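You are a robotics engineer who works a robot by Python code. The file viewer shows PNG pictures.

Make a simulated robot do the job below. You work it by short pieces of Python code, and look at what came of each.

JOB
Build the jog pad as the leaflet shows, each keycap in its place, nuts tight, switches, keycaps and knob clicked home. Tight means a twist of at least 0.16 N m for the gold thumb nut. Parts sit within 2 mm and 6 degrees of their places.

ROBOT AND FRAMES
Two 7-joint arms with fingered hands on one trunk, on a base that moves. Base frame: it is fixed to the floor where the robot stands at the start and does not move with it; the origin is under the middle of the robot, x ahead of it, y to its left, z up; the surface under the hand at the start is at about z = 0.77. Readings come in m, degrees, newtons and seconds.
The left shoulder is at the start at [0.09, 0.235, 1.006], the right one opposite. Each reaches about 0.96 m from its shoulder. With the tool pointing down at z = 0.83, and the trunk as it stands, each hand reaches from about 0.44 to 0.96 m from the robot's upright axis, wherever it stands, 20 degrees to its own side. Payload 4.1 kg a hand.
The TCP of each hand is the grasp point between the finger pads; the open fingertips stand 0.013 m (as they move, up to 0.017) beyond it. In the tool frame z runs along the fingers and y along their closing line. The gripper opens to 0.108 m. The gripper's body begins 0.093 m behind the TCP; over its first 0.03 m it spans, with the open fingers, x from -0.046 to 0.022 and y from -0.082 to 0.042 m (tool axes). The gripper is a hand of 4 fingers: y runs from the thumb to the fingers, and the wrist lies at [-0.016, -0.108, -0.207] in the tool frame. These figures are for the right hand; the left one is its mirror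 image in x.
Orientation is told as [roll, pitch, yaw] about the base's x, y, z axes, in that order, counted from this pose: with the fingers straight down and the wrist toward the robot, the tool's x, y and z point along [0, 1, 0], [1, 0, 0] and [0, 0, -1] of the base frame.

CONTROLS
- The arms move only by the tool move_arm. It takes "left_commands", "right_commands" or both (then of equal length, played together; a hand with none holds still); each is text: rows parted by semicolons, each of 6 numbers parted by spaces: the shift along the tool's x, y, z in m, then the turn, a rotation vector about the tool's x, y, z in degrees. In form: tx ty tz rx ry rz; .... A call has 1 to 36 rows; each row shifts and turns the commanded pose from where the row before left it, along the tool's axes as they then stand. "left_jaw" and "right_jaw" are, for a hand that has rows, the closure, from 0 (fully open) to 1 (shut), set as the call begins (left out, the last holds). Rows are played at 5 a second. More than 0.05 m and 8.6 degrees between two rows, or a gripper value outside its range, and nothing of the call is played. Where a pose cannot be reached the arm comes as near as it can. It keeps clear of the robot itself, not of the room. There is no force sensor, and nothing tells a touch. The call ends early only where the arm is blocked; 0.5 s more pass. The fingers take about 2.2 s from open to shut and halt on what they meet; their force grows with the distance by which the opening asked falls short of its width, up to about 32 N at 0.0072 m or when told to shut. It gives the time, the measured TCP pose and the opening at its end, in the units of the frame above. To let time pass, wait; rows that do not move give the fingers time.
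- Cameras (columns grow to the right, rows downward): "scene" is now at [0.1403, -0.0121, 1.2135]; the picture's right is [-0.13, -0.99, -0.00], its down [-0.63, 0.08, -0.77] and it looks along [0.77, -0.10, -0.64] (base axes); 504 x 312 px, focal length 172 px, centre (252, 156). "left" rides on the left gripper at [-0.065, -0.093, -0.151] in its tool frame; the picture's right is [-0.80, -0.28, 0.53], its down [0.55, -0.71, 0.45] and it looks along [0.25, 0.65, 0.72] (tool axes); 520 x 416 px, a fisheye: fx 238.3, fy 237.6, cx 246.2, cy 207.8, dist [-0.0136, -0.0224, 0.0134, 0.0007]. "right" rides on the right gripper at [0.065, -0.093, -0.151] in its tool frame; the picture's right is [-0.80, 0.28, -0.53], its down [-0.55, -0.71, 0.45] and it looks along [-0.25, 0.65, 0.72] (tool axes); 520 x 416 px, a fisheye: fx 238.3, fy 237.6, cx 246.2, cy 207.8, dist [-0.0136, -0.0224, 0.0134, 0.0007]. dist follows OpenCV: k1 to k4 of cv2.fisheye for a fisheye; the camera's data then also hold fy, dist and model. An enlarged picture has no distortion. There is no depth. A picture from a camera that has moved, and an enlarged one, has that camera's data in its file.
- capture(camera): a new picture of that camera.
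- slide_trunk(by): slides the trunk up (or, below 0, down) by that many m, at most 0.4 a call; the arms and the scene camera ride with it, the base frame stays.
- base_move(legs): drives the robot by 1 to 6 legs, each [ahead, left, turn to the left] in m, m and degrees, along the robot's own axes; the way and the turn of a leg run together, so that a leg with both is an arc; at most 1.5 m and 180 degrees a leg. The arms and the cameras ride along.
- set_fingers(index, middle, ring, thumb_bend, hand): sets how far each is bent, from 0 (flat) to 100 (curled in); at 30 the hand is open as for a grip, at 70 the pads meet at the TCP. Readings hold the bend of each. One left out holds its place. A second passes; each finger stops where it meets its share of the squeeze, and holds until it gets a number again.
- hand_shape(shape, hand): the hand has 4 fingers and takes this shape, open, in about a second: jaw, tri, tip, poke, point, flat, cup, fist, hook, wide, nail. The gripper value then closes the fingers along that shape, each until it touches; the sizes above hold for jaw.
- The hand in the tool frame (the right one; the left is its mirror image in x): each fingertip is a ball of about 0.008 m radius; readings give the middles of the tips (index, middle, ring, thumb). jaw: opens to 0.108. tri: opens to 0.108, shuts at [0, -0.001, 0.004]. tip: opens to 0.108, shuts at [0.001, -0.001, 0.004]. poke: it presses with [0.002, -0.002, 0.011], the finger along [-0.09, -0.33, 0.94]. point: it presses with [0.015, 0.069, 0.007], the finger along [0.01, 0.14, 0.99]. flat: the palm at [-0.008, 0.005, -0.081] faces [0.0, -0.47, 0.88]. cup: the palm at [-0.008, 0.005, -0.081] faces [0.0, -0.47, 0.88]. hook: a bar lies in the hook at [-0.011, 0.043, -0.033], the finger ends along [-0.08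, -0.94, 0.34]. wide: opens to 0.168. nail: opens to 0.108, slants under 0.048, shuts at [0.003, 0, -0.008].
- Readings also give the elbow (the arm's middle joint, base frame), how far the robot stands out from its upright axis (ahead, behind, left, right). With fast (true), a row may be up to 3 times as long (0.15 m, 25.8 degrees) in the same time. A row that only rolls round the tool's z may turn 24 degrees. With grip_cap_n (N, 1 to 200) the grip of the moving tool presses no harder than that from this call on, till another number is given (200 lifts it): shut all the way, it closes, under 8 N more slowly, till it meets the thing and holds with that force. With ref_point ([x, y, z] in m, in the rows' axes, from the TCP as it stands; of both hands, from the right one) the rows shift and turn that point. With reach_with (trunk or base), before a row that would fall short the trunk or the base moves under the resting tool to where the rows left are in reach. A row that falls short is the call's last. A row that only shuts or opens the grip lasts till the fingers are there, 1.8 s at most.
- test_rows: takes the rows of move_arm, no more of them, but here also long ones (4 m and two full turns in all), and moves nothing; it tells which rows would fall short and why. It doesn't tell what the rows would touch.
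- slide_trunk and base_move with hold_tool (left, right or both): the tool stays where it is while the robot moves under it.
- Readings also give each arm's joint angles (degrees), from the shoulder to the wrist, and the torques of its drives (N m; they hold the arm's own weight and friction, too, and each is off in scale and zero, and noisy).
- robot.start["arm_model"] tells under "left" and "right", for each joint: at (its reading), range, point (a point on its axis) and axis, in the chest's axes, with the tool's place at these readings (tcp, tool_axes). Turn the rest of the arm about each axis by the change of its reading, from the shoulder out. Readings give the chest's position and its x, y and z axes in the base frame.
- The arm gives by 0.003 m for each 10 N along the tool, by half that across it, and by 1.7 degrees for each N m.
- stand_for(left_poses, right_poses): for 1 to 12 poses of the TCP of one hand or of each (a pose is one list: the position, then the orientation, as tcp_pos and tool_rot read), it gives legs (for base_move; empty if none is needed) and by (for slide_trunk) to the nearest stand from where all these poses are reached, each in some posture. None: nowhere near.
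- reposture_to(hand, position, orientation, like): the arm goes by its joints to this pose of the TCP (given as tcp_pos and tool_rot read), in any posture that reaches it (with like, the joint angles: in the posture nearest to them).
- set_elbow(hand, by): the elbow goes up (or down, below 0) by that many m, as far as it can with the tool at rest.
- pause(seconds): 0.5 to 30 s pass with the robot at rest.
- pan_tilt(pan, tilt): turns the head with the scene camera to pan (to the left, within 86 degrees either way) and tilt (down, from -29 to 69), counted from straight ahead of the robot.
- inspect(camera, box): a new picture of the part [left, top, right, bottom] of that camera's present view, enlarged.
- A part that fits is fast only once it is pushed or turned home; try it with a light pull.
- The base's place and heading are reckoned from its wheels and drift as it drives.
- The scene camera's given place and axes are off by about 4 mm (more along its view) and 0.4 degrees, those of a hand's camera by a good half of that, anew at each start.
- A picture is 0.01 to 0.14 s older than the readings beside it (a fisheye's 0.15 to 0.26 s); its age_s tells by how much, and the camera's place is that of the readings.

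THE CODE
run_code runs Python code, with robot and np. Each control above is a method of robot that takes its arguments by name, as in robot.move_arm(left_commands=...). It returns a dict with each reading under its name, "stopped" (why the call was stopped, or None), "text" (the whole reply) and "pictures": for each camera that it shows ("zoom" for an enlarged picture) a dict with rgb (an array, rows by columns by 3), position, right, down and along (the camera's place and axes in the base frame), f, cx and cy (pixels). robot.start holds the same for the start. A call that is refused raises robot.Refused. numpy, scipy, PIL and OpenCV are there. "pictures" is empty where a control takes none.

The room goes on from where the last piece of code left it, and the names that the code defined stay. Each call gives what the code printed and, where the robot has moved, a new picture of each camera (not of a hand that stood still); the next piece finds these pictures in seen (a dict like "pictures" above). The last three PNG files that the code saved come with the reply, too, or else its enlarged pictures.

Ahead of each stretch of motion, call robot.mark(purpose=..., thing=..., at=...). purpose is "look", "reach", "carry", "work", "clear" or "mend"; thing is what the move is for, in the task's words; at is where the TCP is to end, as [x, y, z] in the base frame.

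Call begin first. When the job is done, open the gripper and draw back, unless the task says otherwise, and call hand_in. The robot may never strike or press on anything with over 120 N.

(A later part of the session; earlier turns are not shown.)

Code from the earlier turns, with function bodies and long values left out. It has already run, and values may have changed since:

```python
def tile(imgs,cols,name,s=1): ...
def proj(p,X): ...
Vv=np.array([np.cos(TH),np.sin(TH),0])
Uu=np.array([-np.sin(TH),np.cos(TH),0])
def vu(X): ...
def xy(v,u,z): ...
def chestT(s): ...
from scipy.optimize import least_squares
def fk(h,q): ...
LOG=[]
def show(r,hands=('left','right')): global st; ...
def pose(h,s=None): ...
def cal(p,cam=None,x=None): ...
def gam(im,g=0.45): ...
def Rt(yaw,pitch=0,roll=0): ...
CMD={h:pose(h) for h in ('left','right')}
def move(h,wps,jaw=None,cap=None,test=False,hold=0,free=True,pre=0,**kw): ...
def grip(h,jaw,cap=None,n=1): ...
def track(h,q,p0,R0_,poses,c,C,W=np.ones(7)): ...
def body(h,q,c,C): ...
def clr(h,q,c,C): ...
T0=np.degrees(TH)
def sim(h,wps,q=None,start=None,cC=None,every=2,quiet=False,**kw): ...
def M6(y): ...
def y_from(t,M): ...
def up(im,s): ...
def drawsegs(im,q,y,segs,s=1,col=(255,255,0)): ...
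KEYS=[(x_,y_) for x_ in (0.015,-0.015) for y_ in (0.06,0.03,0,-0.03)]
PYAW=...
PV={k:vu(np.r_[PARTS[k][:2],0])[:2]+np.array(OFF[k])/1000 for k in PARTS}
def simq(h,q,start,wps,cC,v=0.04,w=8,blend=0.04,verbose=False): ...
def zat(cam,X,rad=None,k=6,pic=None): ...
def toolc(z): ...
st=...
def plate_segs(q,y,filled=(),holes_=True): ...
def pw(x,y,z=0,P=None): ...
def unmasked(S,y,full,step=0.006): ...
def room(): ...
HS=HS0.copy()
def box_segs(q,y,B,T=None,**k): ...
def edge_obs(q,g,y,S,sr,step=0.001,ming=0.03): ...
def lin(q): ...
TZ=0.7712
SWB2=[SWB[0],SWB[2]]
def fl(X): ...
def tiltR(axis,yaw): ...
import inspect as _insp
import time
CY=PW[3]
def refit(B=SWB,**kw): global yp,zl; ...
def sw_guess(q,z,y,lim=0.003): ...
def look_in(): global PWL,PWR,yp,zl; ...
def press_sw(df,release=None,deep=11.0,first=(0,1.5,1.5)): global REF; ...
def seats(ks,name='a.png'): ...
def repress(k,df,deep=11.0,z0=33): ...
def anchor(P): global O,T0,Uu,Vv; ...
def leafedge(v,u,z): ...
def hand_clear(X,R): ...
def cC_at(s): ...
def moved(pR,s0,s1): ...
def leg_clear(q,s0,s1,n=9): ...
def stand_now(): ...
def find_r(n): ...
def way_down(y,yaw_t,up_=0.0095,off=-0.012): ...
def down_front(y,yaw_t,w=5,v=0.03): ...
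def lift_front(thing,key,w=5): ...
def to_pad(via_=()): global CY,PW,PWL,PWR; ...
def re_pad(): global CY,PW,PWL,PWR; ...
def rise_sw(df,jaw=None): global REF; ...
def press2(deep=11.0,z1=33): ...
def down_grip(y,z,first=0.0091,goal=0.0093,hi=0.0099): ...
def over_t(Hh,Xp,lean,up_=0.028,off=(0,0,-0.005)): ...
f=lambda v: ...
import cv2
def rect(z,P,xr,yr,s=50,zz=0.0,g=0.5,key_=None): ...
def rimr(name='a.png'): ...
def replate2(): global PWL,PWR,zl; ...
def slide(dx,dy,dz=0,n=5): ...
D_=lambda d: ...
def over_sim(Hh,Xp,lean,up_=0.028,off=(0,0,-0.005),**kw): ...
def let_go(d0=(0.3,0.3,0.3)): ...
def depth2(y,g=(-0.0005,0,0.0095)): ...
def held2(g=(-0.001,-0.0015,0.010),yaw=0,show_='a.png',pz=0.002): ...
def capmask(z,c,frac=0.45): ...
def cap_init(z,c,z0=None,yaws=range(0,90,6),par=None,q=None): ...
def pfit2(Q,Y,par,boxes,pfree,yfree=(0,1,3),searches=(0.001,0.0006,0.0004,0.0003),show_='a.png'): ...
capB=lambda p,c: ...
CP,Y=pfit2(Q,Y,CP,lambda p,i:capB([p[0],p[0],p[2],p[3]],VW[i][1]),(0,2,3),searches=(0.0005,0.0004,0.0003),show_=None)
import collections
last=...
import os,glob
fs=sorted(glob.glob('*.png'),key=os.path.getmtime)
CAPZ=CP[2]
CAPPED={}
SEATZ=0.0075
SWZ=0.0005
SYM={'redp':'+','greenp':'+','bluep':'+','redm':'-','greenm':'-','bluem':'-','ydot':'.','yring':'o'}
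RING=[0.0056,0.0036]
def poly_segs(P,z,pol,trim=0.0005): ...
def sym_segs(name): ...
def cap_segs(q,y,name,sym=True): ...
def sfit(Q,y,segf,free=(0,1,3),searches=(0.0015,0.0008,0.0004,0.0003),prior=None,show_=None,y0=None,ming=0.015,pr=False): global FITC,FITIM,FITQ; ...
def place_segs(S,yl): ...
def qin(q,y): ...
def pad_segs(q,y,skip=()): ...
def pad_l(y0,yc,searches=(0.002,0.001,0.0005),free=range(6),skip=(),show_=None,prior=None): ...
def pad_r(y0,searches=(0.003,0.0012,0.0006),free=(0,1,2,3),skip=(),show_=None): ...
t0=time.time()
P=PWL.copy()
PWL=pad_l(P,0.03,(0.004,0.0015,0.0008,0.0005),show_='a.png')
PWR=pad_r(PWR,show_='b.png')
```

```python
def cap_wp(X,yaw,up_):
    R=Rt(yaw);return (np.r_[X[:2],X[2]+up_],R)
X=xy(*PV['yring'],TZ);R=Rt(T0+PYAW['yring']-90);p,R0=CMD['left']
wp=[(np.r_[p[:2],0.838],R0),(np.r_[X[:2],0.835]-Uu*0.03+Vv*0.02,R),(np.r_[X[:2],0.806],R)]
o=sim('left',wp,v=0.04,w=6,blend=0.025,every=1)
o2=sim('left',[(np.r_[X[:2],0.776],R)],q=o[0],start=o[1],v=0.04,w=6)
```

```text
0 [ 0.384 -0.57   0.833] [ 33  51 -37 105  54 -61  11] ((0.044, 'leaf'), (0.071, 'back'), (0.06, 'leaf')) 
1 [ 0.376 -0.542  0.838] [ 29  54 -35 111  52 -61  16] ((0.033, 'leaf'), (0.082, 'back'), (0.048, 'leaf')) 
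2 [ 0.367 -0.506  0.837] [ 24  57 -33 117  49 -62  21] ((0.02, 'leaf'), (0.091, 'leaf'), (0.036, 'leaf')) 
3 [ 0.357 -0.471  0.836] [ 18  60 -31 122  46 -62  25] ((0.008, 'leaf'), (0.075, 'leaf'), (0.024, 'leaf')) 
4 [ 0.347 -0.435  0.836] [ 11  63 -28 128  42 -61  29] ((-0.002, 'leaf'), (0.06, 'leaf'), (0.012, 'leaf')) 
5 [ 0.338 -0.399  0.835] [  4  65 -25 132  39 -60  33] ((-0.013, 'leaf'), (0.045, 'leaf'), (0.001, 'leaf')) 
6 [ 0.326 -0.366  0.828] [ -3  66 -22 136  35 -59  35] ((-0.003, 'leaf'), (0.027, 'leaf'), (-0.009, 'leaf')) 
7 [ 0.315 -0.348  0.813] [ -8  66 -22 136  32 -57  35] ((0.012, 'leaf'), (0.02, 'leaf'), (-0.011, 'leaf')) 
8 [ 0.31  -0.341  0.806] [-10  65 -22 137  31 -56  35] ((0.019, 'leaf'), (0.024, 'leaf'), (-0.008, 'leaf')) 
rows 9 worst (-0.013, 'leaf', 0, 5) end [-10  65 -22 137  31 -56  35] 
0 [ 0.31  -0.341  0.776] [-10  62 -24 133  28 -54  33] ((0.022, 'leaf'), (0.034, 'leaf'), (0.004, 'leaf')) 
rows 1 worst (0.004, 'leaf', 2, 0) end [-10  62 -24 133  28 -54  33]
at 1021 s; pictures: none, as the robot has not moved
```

```python
c_,C_=chestT(st);c_=c_+[0.0025,0.0007,-0.0036];p,R0=CMD['left']
for qh0 in ([72,66,-105,103,45,-19,51],[90,62,-125,103,40,0,55],[55,60,-80,103,55,-40,35]):
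    qh=track('left',qh0,p,R0,[(p,R0)]*3,c_,C_)[-1][0];pp,RR,P,A=fk('left',qh);print('start',np.round(qh),'elbow z %.3f'%(c_+C_@P[3])[2],clr('left',qh,c_,C_))
    for name,yw in (('yring',-72),('knob',-90),('redp',-110),('greenm',-114)):
        X=xy(*PV[name],TZ);R=Rt(T0+yw);wp=[(np.r_[p[:2],0.838],R0),(np.r_[X[:2],0.835]-Uu*0.02+Vv*0.02,R),(np.r_[X[:2],0.806],R),(np.r_[X[:2],0.776],R)]
        print(name,end='');simq('left',qh,(p,R0),wp,(c_,C_),w=6,blend=0.025)
print('now elbow',st['left_elbow']);q=np.array(st['left_joint angles'])
for name,yw in (('knob',-90),('redp',-110),('greenm',-114)):
    X=xy(*PV[name],TZ);R=Rt(T0+yw);wp=[(np.r_[p[:2],0.838],R0),(np.r_[X[:2],0.835]-Uu*0.02+Vv*0.02,R),(np.r_[X[:2],0.806],R),(np.r_[X[:2],0.776],R)]
    print(name,end='');simq('left',q,(p,R0),wp,(c_,C_),w=6,blend=0.025)
```

```text
start [  74.   66. -106.  103.   47.  -19.   50.] elbow z 1.206 ((0.057, 'back'), (0.06, 'back'), (0.067, 'leaf'))
yring  n 10 worst (-0.009, 'leaf', 2, 7) margin 12 maxstep 9 end [ 35  89 -90 128  -7 -32  89] 
knob  n 8 worst (0.048, 'back', 1, 4) margin 26 maxstep 10 end [ 51  84 -97 115  24 -13  53] 
redp  n 12 worst (0.016, 'g1', 2, 7) margin 7 maxstep 23 end [ 23  97 -86 131  -3  -5  50] 
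greenm  n 9 worst (0.046, 'g2', 2, 8) margin 1 maxstep 16 end [  90   44 -137   88   55   11   42] 
start [  79.   65. -115.  101.   39.  -14.   61.] elbow z 1.225 ((0.055, 'back'), (0.06, 'back'), (0.068, 'leaf'))
yring  n 10 worst (-0.009, 'leaf', 2, 7) margin 12 maxstep 9 end [ 42  89 -98 128 -11 -31  95] 
knob  n 8 worst (0.048, 'back', 1, 4) margin 27 maxstep 10 end [  55   84 -102  114   17  -11   62] 
redp  n 12 worst (0.016, 'g1', 2, 7) margin 9 maxstep 27 end [ 24  97 -87 130  -7  -4  54] 
greenm  n 9 worst (0.046, 'g2', 2, 8) margin 2 maxstep 8 end [  90   44 -136   87   52   11   44] 
start [ 56.  65. -78. 104.  56. -34.  31.] elbow z 1.135 ((0.055, 'chart'), (0.064, 'back'), (0.068, 'leaf'))
yring  n 10 worst (-0.009, 'leaf', 2, 7) margin 10 maxstep 9 end [ 16  85 -66 130   5 -36  73] 
knob  n 8 worst (0.053, 'back', 1, 4) margin 23 maxstep 8 end [ 37  83 -76 118  41 -21  33] 
redp  n 12 worst (0.016, 'g1', 2, 7) margin 4 maxstep 19 end [ 14  97 -75 134  15  -9  31] 
greenm  n 9 worst (0.036, 'leaf', 0, 6) margin 39 maxstep 11 end [ 64  51 -84  90  87 -31 -13] 
now elbow [0.8292, -0.0933, 1.0042]
knob  n 8 worst (0.046, 'leaf', 0, 0) margin 23 maxstep 5 end [  8  66 -29 119  56 -47   4] 
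redp  n 12 worst (0.001, 'leaf', 0, 5) margin 2 maxstep 9 end [-22  82 -23 139  59 -32 -12] 
greenm  n 9 worst (0.035, 'leaf', 0, 6) margin 41 maxstep 7 end [ 42  41 -46  89  70 -57 -21] 
at 1021 s; pictures: none, as the robot has not moved
```

```python
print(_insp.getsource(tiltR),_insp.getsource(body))
qh=track('left',[64,64,-92,103,50,-28,42],p,R0,[(p,R0)]*3,c_,C_)[-1][0];pp,RR,P,A=fk('left',qh);print('start',np.round(qh),'elbow z %.3f'%(c_+C_@P[3])[2],clr('left',qh,c_,C_))
X=xy(*PV['yring'],TZ)
for yw,ln in ((-72,0),(-72,4),(-72,6),(-76,4),(-80,3)):
    R=tiltR((ln,0),T0+yw+90)@Rt(T0+yw);wp=[(np.r_[p[:2],0.838],R0),(np.r_[X[:2],0.822]-Uu*0.05+Vv*0.05,R),(np.r_[X[:2],0.80]+Vv*0.015,R),(np.r_[X[:2],0.79],R),(np.r_[X[:2],0.777],R)]
    print(yw,ln,end='');simq('left',qh,(p,R0),wp,(c_,C_),w=6,blend=0.025,verbose=(ln==6))
    print('   low',end='');simq('left',q,(p,R0),wp,(c_,C_),w=6,blend=0.025)
```

```text
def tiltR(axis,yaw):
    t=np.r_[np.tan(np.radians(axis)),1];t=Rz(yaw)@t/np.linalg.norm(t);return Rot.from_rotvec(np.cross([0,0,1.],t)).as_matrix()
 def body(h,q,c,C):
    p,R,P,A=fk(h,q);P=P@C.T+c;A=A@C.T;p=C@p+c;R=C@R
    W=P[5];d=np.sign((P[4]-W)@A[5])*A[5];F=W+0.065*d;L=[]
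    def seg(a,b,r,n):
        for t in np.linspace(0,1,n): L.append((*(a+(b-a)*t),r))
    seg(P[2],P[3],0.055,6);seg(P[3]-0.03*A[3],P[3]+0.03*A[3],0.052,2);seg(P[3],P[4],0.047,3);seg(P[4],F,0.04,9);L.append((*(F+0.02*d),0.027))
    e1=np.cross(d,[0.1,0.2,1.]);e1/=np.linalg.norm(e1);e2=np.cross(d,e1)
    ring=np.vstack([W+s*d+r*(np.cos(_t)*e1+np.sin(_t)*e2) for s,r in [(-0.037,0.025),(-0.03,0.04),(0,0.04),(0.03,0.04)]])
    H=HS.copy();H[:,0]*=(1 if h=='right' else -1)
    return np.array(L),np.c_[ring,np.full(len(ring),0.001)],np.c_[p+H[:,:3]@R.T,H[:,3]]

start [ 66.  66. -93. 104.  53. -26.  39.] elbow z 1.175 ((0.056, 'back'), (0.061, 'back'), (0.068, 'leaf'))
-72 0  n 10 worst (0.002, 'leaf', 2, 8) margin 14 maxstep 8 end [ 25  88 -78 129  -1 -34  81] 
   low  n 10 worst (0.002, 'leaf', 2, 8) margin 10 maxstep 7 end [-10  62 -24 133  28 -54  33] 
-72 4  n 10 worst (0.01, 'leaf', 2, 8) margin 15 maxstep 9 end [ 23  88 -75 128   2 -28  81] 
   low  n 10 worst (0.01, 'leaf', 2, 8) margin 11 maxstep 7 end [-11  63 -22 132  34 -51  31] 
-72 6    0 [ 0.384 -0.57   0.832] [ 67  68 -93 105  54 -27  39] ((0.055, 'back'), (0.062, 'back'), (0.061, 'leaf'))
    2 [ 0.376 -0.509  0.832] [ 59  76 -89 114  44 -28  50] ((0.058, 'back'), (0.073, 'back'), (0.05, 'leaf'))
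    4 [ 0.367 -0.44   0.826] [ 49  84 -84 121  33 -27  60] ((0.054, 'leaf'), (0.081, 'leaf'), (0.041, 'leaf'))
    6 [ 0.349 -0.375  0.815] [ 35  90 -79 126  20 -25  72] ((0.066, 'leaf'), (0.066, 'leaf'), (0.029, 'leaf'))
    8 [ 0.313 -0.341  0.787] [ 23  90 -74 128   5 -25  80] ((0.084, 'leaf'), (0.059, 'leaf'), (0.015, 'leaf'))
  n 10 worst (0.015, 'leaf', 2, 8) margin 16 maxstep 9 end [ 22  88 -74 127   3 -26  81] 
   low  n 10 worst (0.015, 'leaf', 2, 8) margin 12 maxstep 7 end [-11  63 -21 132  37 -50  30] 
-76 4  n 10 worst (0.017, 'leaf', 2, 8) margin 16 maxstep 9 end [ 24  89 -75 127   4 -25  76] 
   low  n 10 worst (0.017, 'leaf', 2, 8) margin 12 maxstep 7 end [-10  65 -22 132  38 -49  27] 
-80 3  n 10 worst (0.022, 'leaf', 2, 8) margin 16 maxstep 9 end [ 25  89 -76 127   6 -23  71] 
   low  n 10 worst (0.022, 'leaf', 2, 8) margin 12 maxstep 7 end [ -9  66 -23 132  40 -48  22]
at 1021 s; pictures: none, as the robot has not moved
```

```python
R=tiltR((5,0),T0+14)@Rt(T0-76);wp=[(np.r_[p[:2],0.838],R0),(np.r_[X[:2],0.824]-Uu*0.05+Vv*0.055,R),(np.r_[X[:2],0.80]+Vv*0.015,R),(np.r_[X[:2],0.79],R),(np.r_[X[:2],0.777],R)]
q1,e1=simq('left',q,(p,R0),wp,(c_,C_),w=6,blend=0.025,verbose=True)
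Rp=tiltR((5,0),CY)@Rt(CY-90)
q2,e2=simq('left',q1,e1,[(np.r_[X[:2],0.795]+Vv*0.008,R),(np.r_[X[:2],0.824]-Uu*0.05+Vv*0.055,R),(pw(0.015,0.02,0.045),Rp),(pw(*KEYS[3],0.035),Rp),(pw(*KEYS[3],0.014),Rp)],(c_,C_),w=6,blend=0.025,verbose=True)
print(HS)
```

```text
0 [ 0.385 -0.57   0.833] [ 33  51 -37 105  54 -61  11] ((0.045, 'leaf'), (0.07, 'back'), (0.061, 'leaf'))
    2 [ 0.378 -0.508  0.833] [ 24  57 -33 114  53 -60  17] ((0.038, 'leaf'), (0.077, 'back'), (0.052, 'leaf'))
    4 [ 0.37  -0.438  0.828] [ 13  64 -27 122  52 -56  22] ((0.03, 'leaf'), (0.086, 'back'), (0.046, 'leaf'))
    6 [ 0.351 -0.374  0.816] [ -1  68 -21 128  49 -51  25] ((0.026, 'leaf'), (0.08, 'leaf'), (0.034, 'leaf'))
    8 [ 0.314 -0.341  0.787] [-10  66 -21 132  41 -49  26] ((0.032, 'leaf'), (0.055, 'leaf'), (0.019, 'leaf'))
  n 10 worst (0.019, 'leaf', 2, 8) margin 12 maxstep 7 end [-10  65 -22 131  40 -49  26] 
    0 [ 0.318 -0.343  0.79 ] [ -9  67 -21 132  42 -49  26] ((0.032, 'leaf'), (0.056, 'leaf'), (0.02, 'leaf'))
    2 [ 0.36  -0.388  0.821] [  3  68 -23 127  51 -52  25] ((0.025, 'leaf'), (0.09, 'leaf'), (0.039, 'leaf'))
    4 [ 0.383 -0.461  0.827] [ 18  63 -30 117  56 -55  19] ((0.048, 'leaf'), (0.068, 'back'), (0.061, 'leaf'))
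    6 [ 0.402 -0.536  0.831] [ 30  56 -35 105  62 -58  11] ((0.062, 'chart'), (0.042, 'back'), (0.045, 'back'))
    8 [ 0.415 -0.612  0.828] [ 41  48 -39  90  65 -58   3] ((0.072, 'leaf'), (0.023, 'back'), (0.028, 'back'))
    10 [ 0.416 -0.635  0.802] [ 42  44 -41  84  64 -56   0] ((0.051, 'leaf'), (0.022, 'back'), (0.027, 'back'))
  n 11 worst (0.02, 'leaf', 2, 0) margin 12 maxstep 8 end [ 42  44 -41  84  64 -56   0] 
[[ 0.     0.    -0.     0.012]
 [ 0.     0.045 -0.035  0.014]
 [-0.02   0.045 -0.055  0.014]
 [-0.035  0.04  -0.06   0.014]
 [ 0.    -0.035 -0.04   0.016]
 [-0.013  0.015 -0.085  0.035]
 [-0.013 -0.02  -0.11   0.036]
 [-0.016 -0.055 -0.14   0.036]
 [-0.016 -0.08  -0.17   0.037]
 [ 0.068 -0.098 -0.158  0.024]]
at 1021 s; pictures: none, as the robot has not moved
```

```python
R=tiltR((4.5,0),T0+14)@Rt(T0-76)
robot.mark(purpose='reach',thing='keycap',at=fl(np.r_[X[:2],0.778]))
pc=CMD['left'];show(robot.hand_shape(shape='nail',hand='left'),('left',));CMD['left']=pc
wp=[(np.r_[p[:2],0.838],R0),(np.r_[X[:2],0.824]-Uu*0.05+Vv*0.055,R),(np.r_[X[:2],0.805]+Vv*0.018,R),(np.r_[X[:2],0.795]+Vv*0.006,R)]
move('left',wp,v=0.035,w=6,blend=0.025,jaw=0.72,cap=5,free=False,hold=1);print(room(),st['left_fingertips'],st['left_width'])
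z=zat('left',X+[0,0,0.012],0.045);zr=zat('right',X+[0,0,0.02],k=7);tile([up(gam(z['rgb'],0.7),2),up(gam(zr['rgb'],0.7),2)],2,'a.png',0.9)
```

```text
t 1022.2 stopped None base [0.2734, -0.2359, -45.9] chest [0.2775, -0.2408, 1.1977]
left [0.9323, -0.5309, 0.819] vu [ 0.3856 -0.5751  0.819 ] [-0.1, 0.1, -80.5] w 0.102 q [32.7, 50.6, -37.7, 102.9, 53.8, -59.2, 9.9]
t 1024.8 stopped None base [0.2734, -0.2359, -45.9] chest [0.2783, -0.2391, 1.1972]
left [0.8362, -0.3067, 0.7956] vu [ 0.317  -0.3409  0.7956] [-4.3, 0.1, -69.1] w 0.0288 q [-10.1, 67.1, -20.1, 132.8, 41.2, -49.4, 26.7]
  rows 11 err mm [1.  0.2 0.6] deg [ 0.16 -0.15  0.01] [66.0, 93.0, 95.0, 28.0]
(0.021, 'leaf') [[-0.0013, 0.0228, -0.0066], [0.0084, -0.0044, -0.0506], [0.0266, -0.0079, -0.0599], [-0.0004, -0.0226, -0.0081]] 0.0288
at 1025 s; pictures: scene, left, a.png
```

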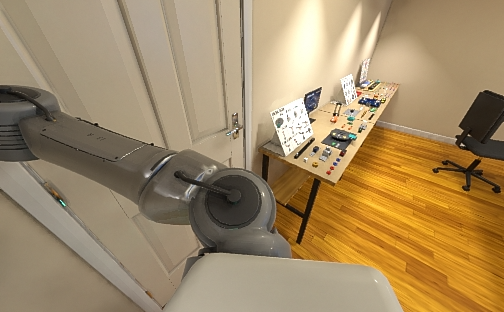

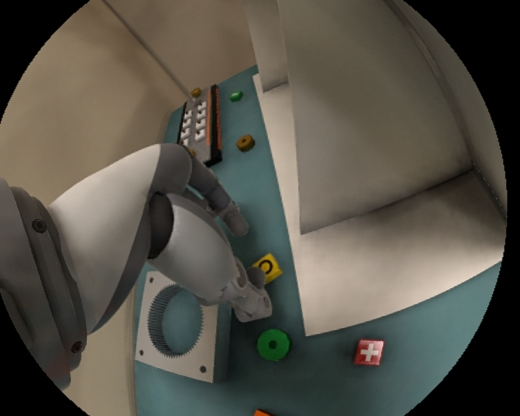

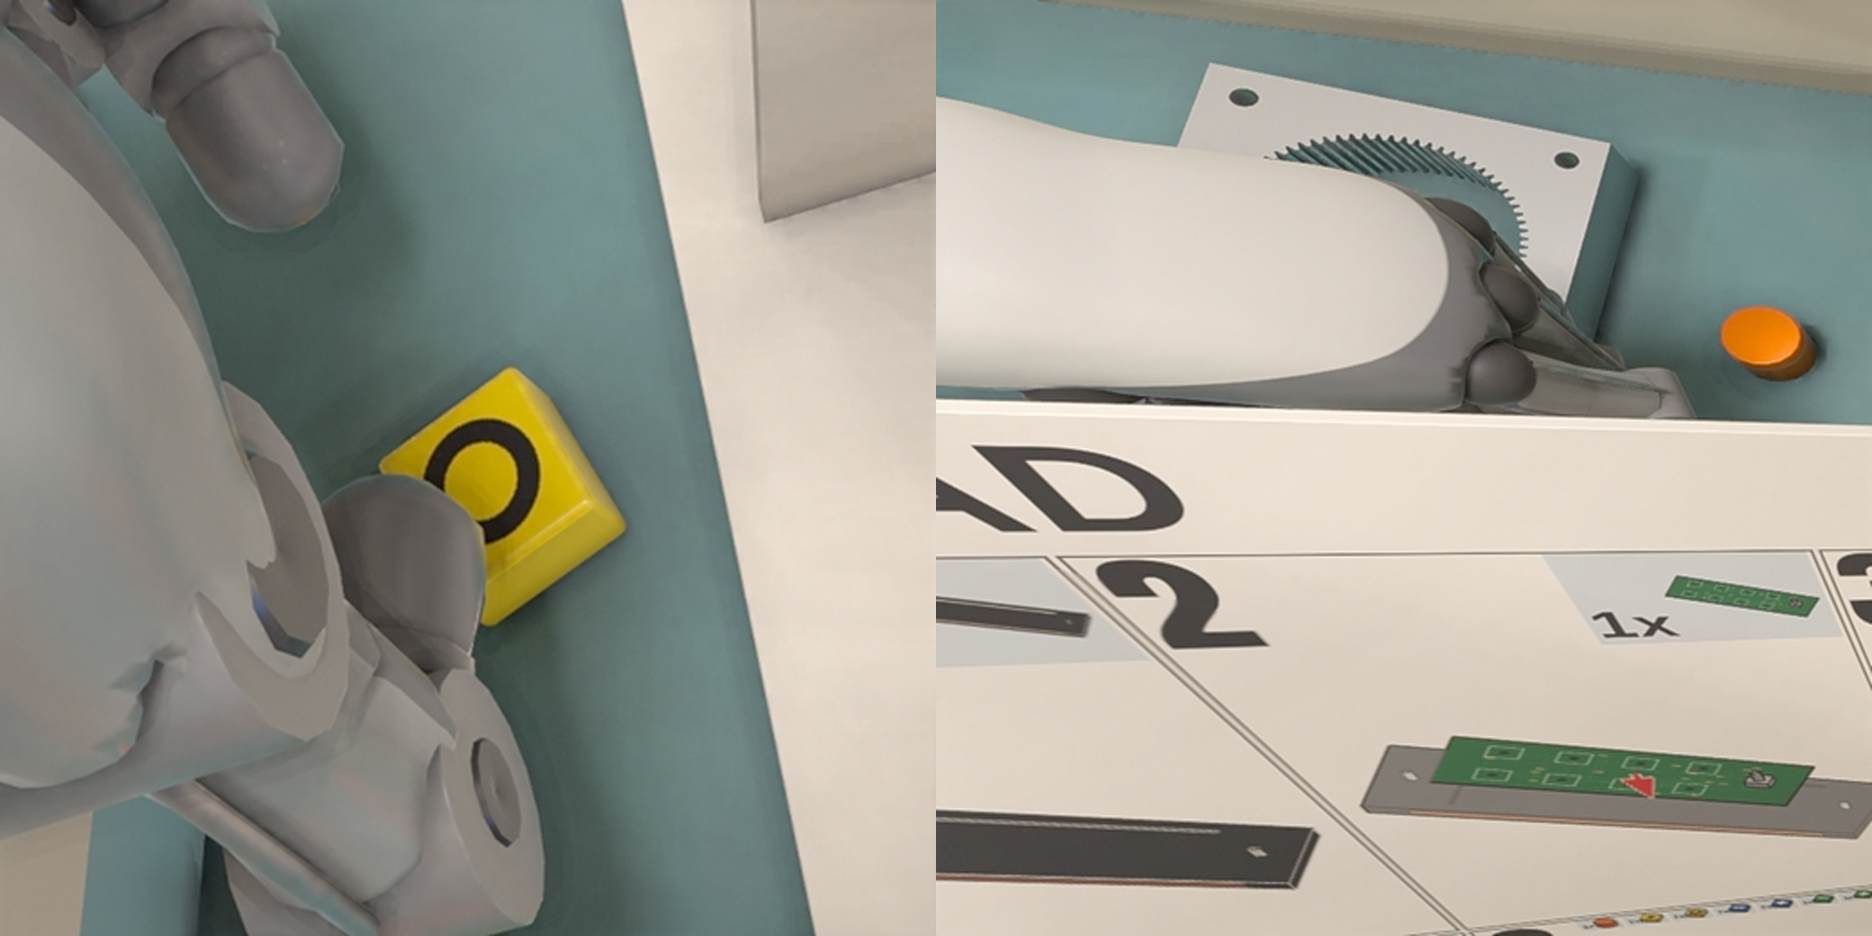

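```python
z=zat('left',X+[0,0,0.005],k=9);q=cal(z)
def cap_on_table(z,name,y0=None,yaw=None,show_='a.png',sym=True,freez=False):
    q=cal(z)
    if y0 is None: y0,iou=cap_init(z,name[0],yaws=[yaw]);
    best=None
    for dx,dy in ((0,0),(.002,0),(-.002,0),(0,.002),(0,-.002),(.003,.003),(-.003,.003),(.003,-.003),(-.003,-.003)):
        y=sfit([q],y0+[dx,dy,0,0,0,0],lambda q,y:cap_segs(q,y,name,sym),searches=(0.003,0.0015,0.0008,0.0004))
        if best is None or FITQ[1]>best[0]: best=(FITQ[1],y)
        if FITQ[1]>0.8*FITQ[0] and FITQ[1]>60: break
    y=sfit([q],best[1],lambda q,y:cap_segs(q,y,name,sym),free=(0,1,2,3) if freez else (0,1,3),searches=(0.0005,0.0003),show_=show_,pr=True);return y
yc=cap_on_table(z,'yring',yaw=T0+18,sym=False);print(vu(yc[:3]),yc[3]-T0)
a=rect(z,yc,(-11,11),(-11,11),42,zz=CAPZ,g=0.8,key_=(0,0))
p,R=pose('left');ims=[FITIM[0],a]
for i in (0,3):
    zt=zat('left',p+R@np.array(st['left_fingertips'][i]),k=14);ims.append(up(gam(zt['rgb'],0.6),2))
tile([cv2.resize(i,(900,900)) for i in ims],2,'a.png',1)
```

```text
sfit [ 0.8285 -0.3011  0.7712 28.7558  0.      0.    ] (46, 45, 0.043)
[ 0.31   -0.3345  0.7712] 21.868357686736395
at 1025 s; pictures: a.png
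```

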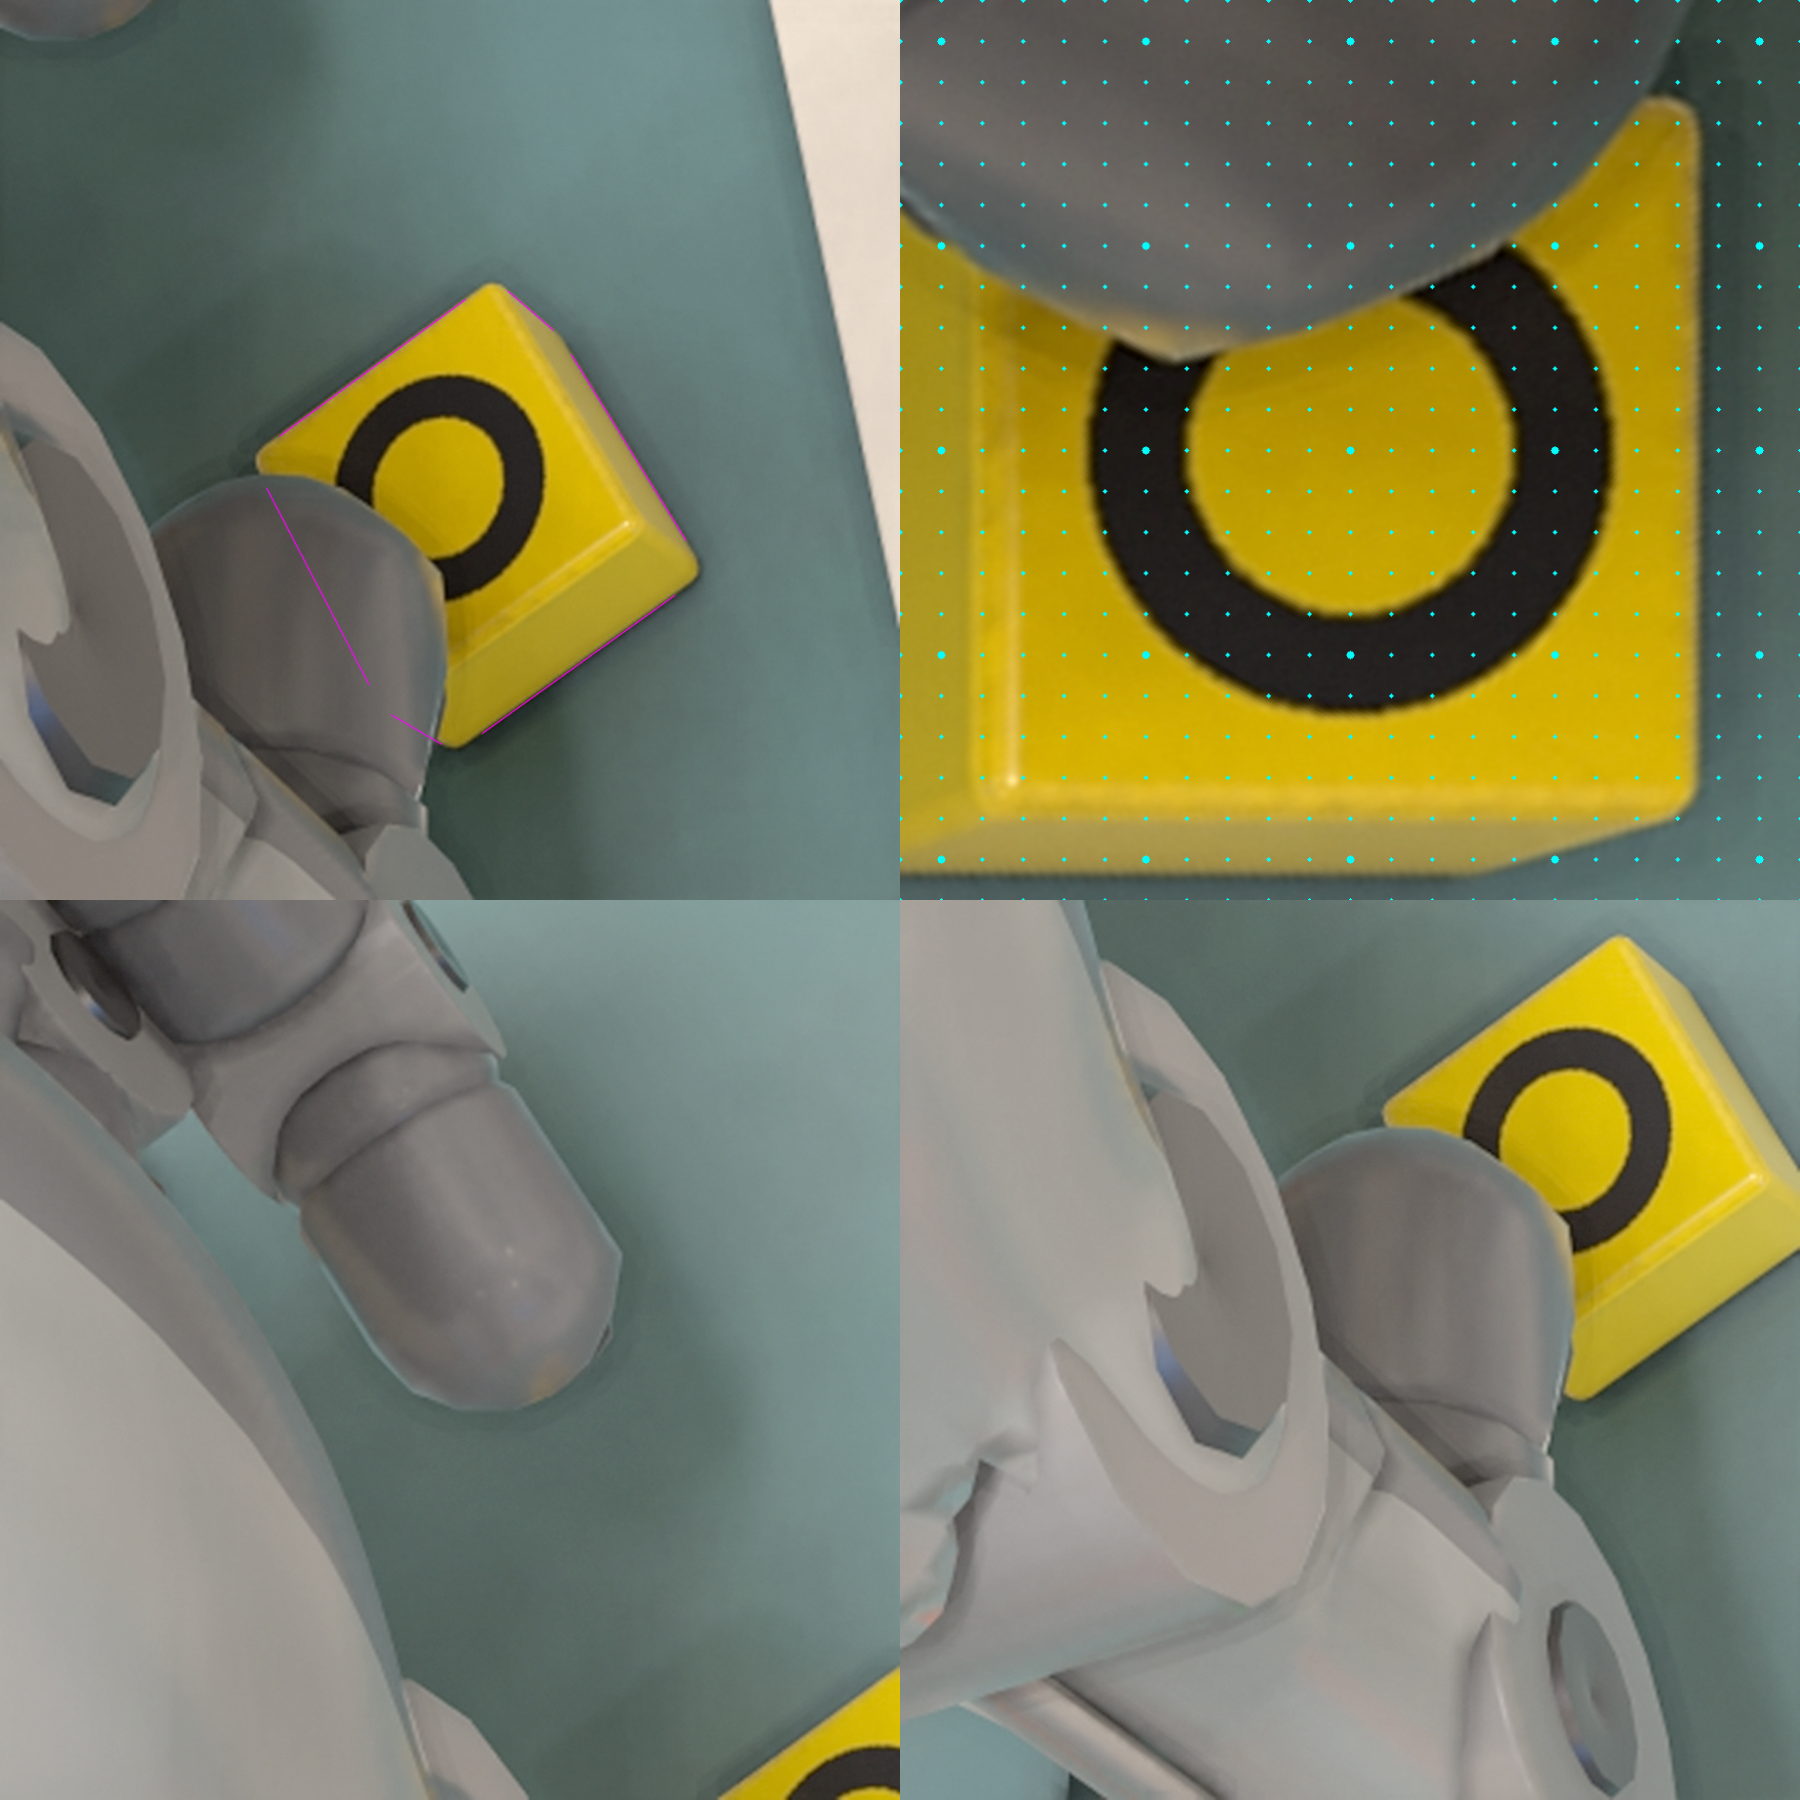

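```python
RING=[0.0064,0.00405]
pr_,Rr=pose('right');ims=[];ZT={}
for i in (3,0,1):
    c=pr_+Rr@np.array(st['right_fingertips'][i]);zt=zat('right',c,k=12);im=up(gam(zt['rgb'],0.6),2);q=cal(zt);ZT[i]=zt;ptt,Rtt=toolc(zt);c=ptt+Rtt@np.array(st['right_fingertips'][i])
    for ax,col in zip(range(3),((255,0,0),(0,255,0),(0,80,255))):
        a,b=proj(q,[c,c+Rtt[:,ax]*0.008])*2;cv2.line(im,tuple(np.int32(a)),tuple(np.int32(b)),col,1)
    ims.append(im)
p,R=pose('left');zt=zat('left',p+R@np.array(st['left_fingertips'][0]),k=20);im=up(gam(zt['rgb'],0.6),2);q=cal(zt);ptt,Rtt=toolc(zt);c=ptt+Rtt@np.array(st['left_fingertips'][0]);ZT['l']=zt
for ax,col in zip(range(3),((255,0,0),(0,255,0),(0,80,255))):
    a,b=proj(q,[c,c+Rtt[:,ax]*0.008])*2;cv2.line(im,tuple(np.int32(a)),tuple(np.int32(b)),col,1)
ims.append(im);tile(ims,2,'a.png',0.9);print(st['right_fingertips'])
```

```text
[[0.0091, 0.0445, 0.0038], [-0.0097, 0.0432, 0.0041], [-0.0282, 0.0441, 0.0006], [-0.0043, -0.0436, 0.0029]]
at 1025 s; pictures: a.png
```

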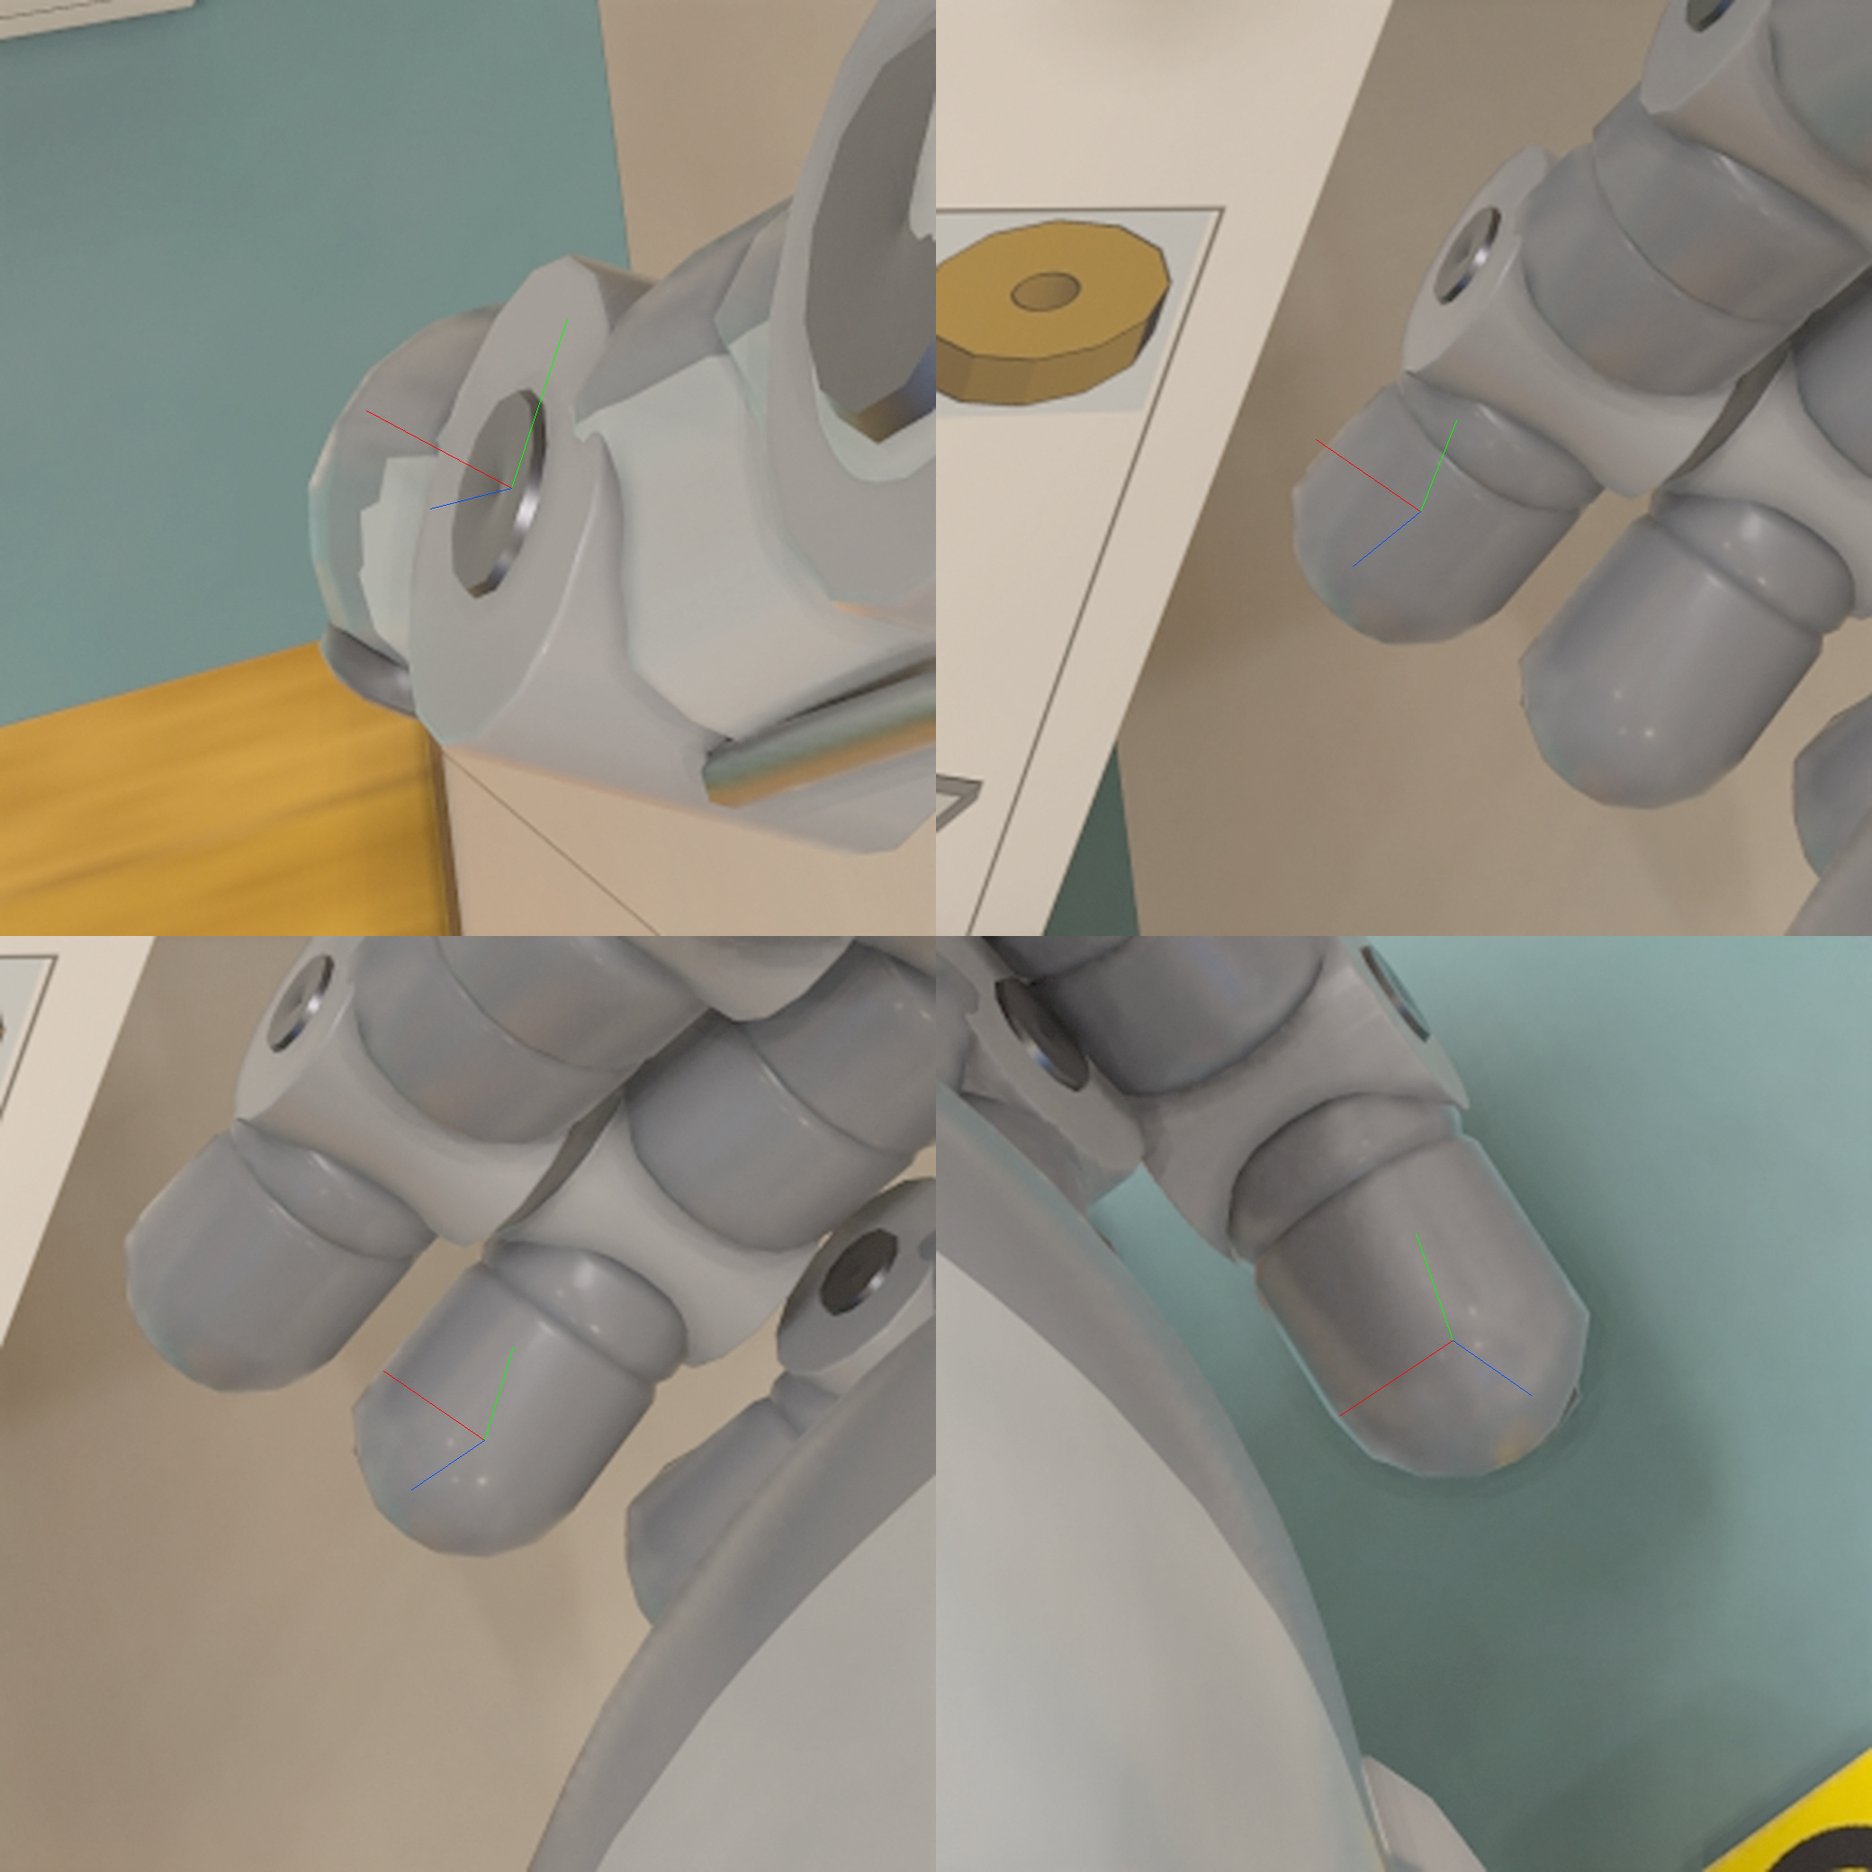

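```python
def cap_tool(z,y):
    pt,Rt_=toolc(z);M=Rt_.T@M6(y);a=np.degrees(np.arctan2(M[0,0],M[1,0]));return Rt_.T@(y[:3]+M6(y)@[0,0,CAPZ]-pt),M,(a+45)%90-45
def cap_here(name,y,show_='a.png',free=(0,1,2,3),searches=(0.003,0.0015,0.0008,0.0004,0.0003)):
    """cap on the table, seen from close: pose by its size and by the table's height"""
    z=zat('left',y[:3]+[0,0,0.006],k=9);q=cal(z);sf=lambda q,y:cap_segs(q,y,name);y=np.array(y,float);y[2]=TZ;y[4:]=0
    y2=cap_on_table(z,name,y0=y,show_=None);y1=sfit([q],y2,sf,free=free,searches=(0.0006,0.0004,0.0003),show_=show_)
    print('  top in tool: by size',np.round(cap_tool(z,y1)[0]*1000,1),'by table',np.round(cap_tool(z,y2)[0]*1000,1),'yaw %.1f'%cap_tool(z,y1)[2],FITQ,'cmd z-TZ %.1f'%((CMD['left'][0][2]-TZ)*1000))
    ym=y1.copy();ym[:3]=0.6*y1[:3]+0.4*y2[:3];return ym,z
def to_cap(z,y,want,Rn):
    pt,Rt_=toolc(z);pc_,Rc_=CMD['left'];Ra=Rn@Rc_.T@Rt_;return pc_+(y[:3]+[0,0,CAPZ]-Ra@np.array(want))-pt,Rn
yc,z=cap_here('yring',yc)
Rn=tiltR((6,0),T0+18)@Rt(T0-72);tg=to_cap(z,yc,[-0.002,0.0008,-0.0055],Rn);p0,R0=CMD['left'];print(np.round((tg[0]-p0)*1000,1))
wp=[(tg[0]+[0,0,0.012],Rn),tg];sim('left',wp,v=0.008,w=3,blend=0.008,quiet=True)
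move('left',wp,v=0.008,w=3,blend=0.008,free=False,hold=1);print(room());yc,z=cap_here('yring',yc)
```

```text
sfit [ 0.8285 -0.3011  0.7712 28.7925  0.      0.    ] (72, 71, 0.053)
  top in tool: by size [-1.8 -8.8 15.7] by table [-2.1 -9.3 14.7] yaw 7.7 (73, 72, 0.01) cmd z-TZ 23.8
[ -5.1   8.7 -20.7]
rows 6 worst (0.017, 'leaf', 2, 0) end [-12  64 -20 132  37 -49  29] 
t 1026.5 stopped None base [0.2734, -0.2359, -45.9] chest [0.2781, -0.2389, 1.1972]
left [0.8315, -0.2977, 0.7752] vu [ 0.3134 -0.3314  0.7752] [-5.9, 0.1, -65.0] w 0.0287 q [-13.0, 64.0, -19.7, 131.3, 37.9, -48.5, 28.8]
  rows 7 err mm [1.4 0.5 0.9] deg [ 0.13 -0.04  0.11] [66.0, 93.0, 95.0, 28.0]
(0.028, 'leaf')
sfit [ 0.8298 -0.3004  0.7712 28.6531  0.      0.    ] (96, 96, 0.022)
  top in tool: by size [-3.1  1.9 -5.7] by table [-3.1  1.8 -5.8] yaw 3.6 (96, 96, 0.017) cmd z-TZ 3.1
at 1027 s; pictures: scene, left, a.png
```

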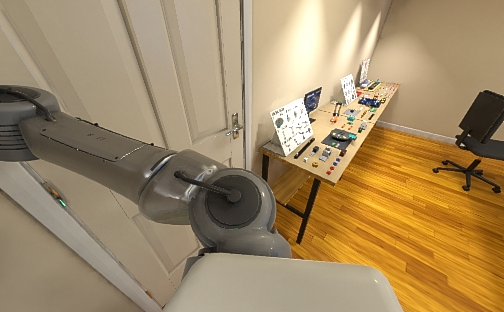

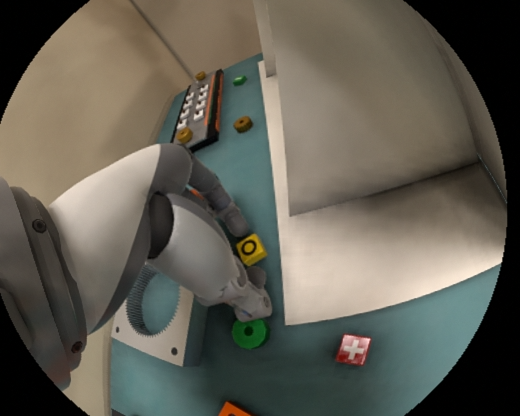

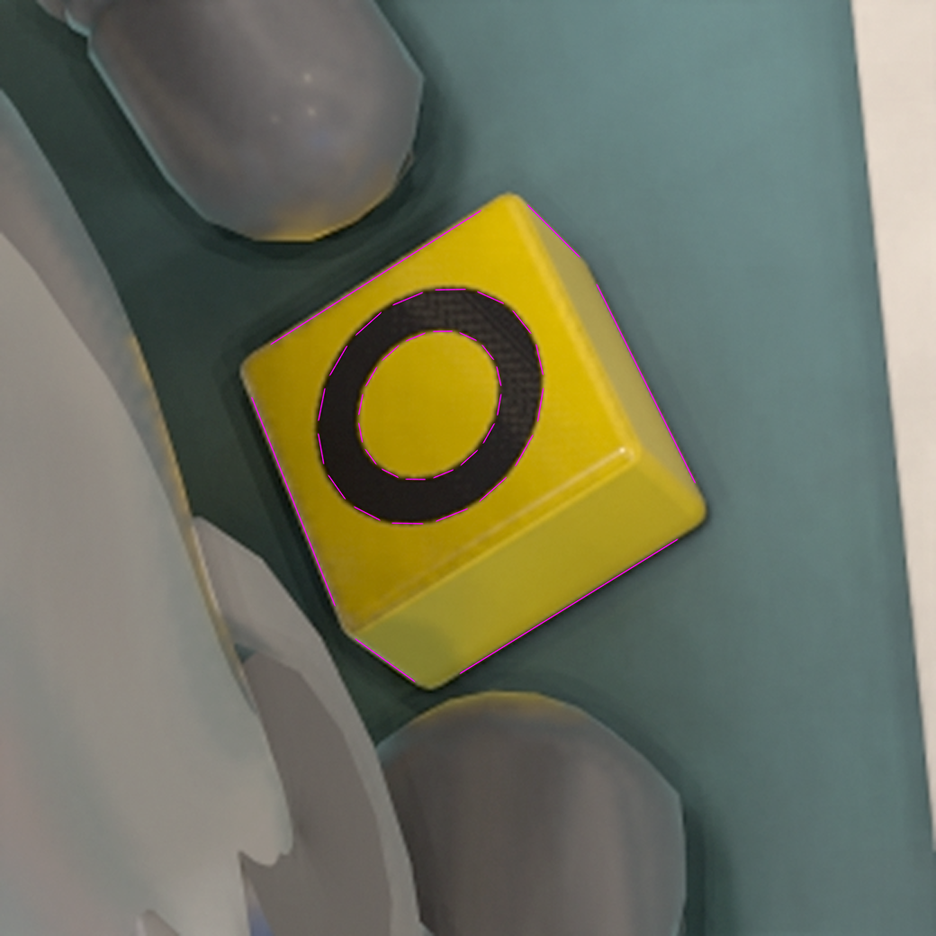

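```python
def held_cap(name,H,show_='a.png',pz=0.001,multi=False):
    p,R=pose('left');z=zat('left',p+R@(H[0]+[0,0,0.004]),k=9);pt,Rt_=toolc(z);q=cal(z);sf=lambda q,y:cap_segs(q,y,name);M=Rt_@H[1];best=None
    for d in ([(0,0,0)]+([(0,.002,0),(0,-.002,0),(0,0,.002),(.002,0,0),(-.002,0,0)] if multi else [])):
        y=y_from(pt+Rt_@(H[0]+d)-M@[0,0,CAPZ],M);y=sfit([q],y,sf,free=(0,1,3),searches=(0.003,0.0015));y=sfit([q],y,sf,free=range(6),prior=[.003,.003,pz,10,6,6],searches=(0.001,0.0006,0.0004,0.0003))
        if best is None or FITQ[1]>best[0]: best=(FITQ[1],y)
    y=sfit([q],best[1],sf,free=range(6),prior=[.003,.003,pz*2,10,6,6],searches=(0.0003,),show_=show_);P_,M,a=cap_tool(z,y)
    print('  top in tool',np.round(P_*1000,1),'yaw %.1f'%a,'axis in tool',np.round(np.degrees(M[:2,2]),1),FITQ,'tips',np.round(np.array(st['left_fingertips'])[[0,3]]*1000,1).tolist());return y,(P_,M),z
Hc=cap_tool(z,yc)[:2]
grip('left',1.0,3);yc,Hc,z=held_cap('yring',Hc,multi=True)
```

```text
t 1027.8 stopped None base [0.2734, -0.2359, -45.9] chest [0.2781, -0.239, 1.1971]
left [0.8314, -0.2978, 0.7752] vu [ 0.3133 -0.3315  0.7752] [-5.9, 0.1, -65.0] w 0.012 q [-13.0, 64.0, -19.7, 131.3, 37.9, -48.6, 28.8]
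   [71.0, 95.0, 97.0, 28.0] [[-0.0013, 0.0147, -0.0069], [0.009, -0.0034, -0.0548], [0.0275, -0.0086, -0.063], [-0.0008, -0.0136, -0.0097]]
  top in tool [-3.4 -0.2 -5.9] yaw 2.1 axis in tool [-6.1  0.4] (75, 67, 0.025) tips [[-1.3, 14.7, -6.9], [-0.8, -13.6, -9.7]]
at 1028 s; pictures: scene, left, a.png
```

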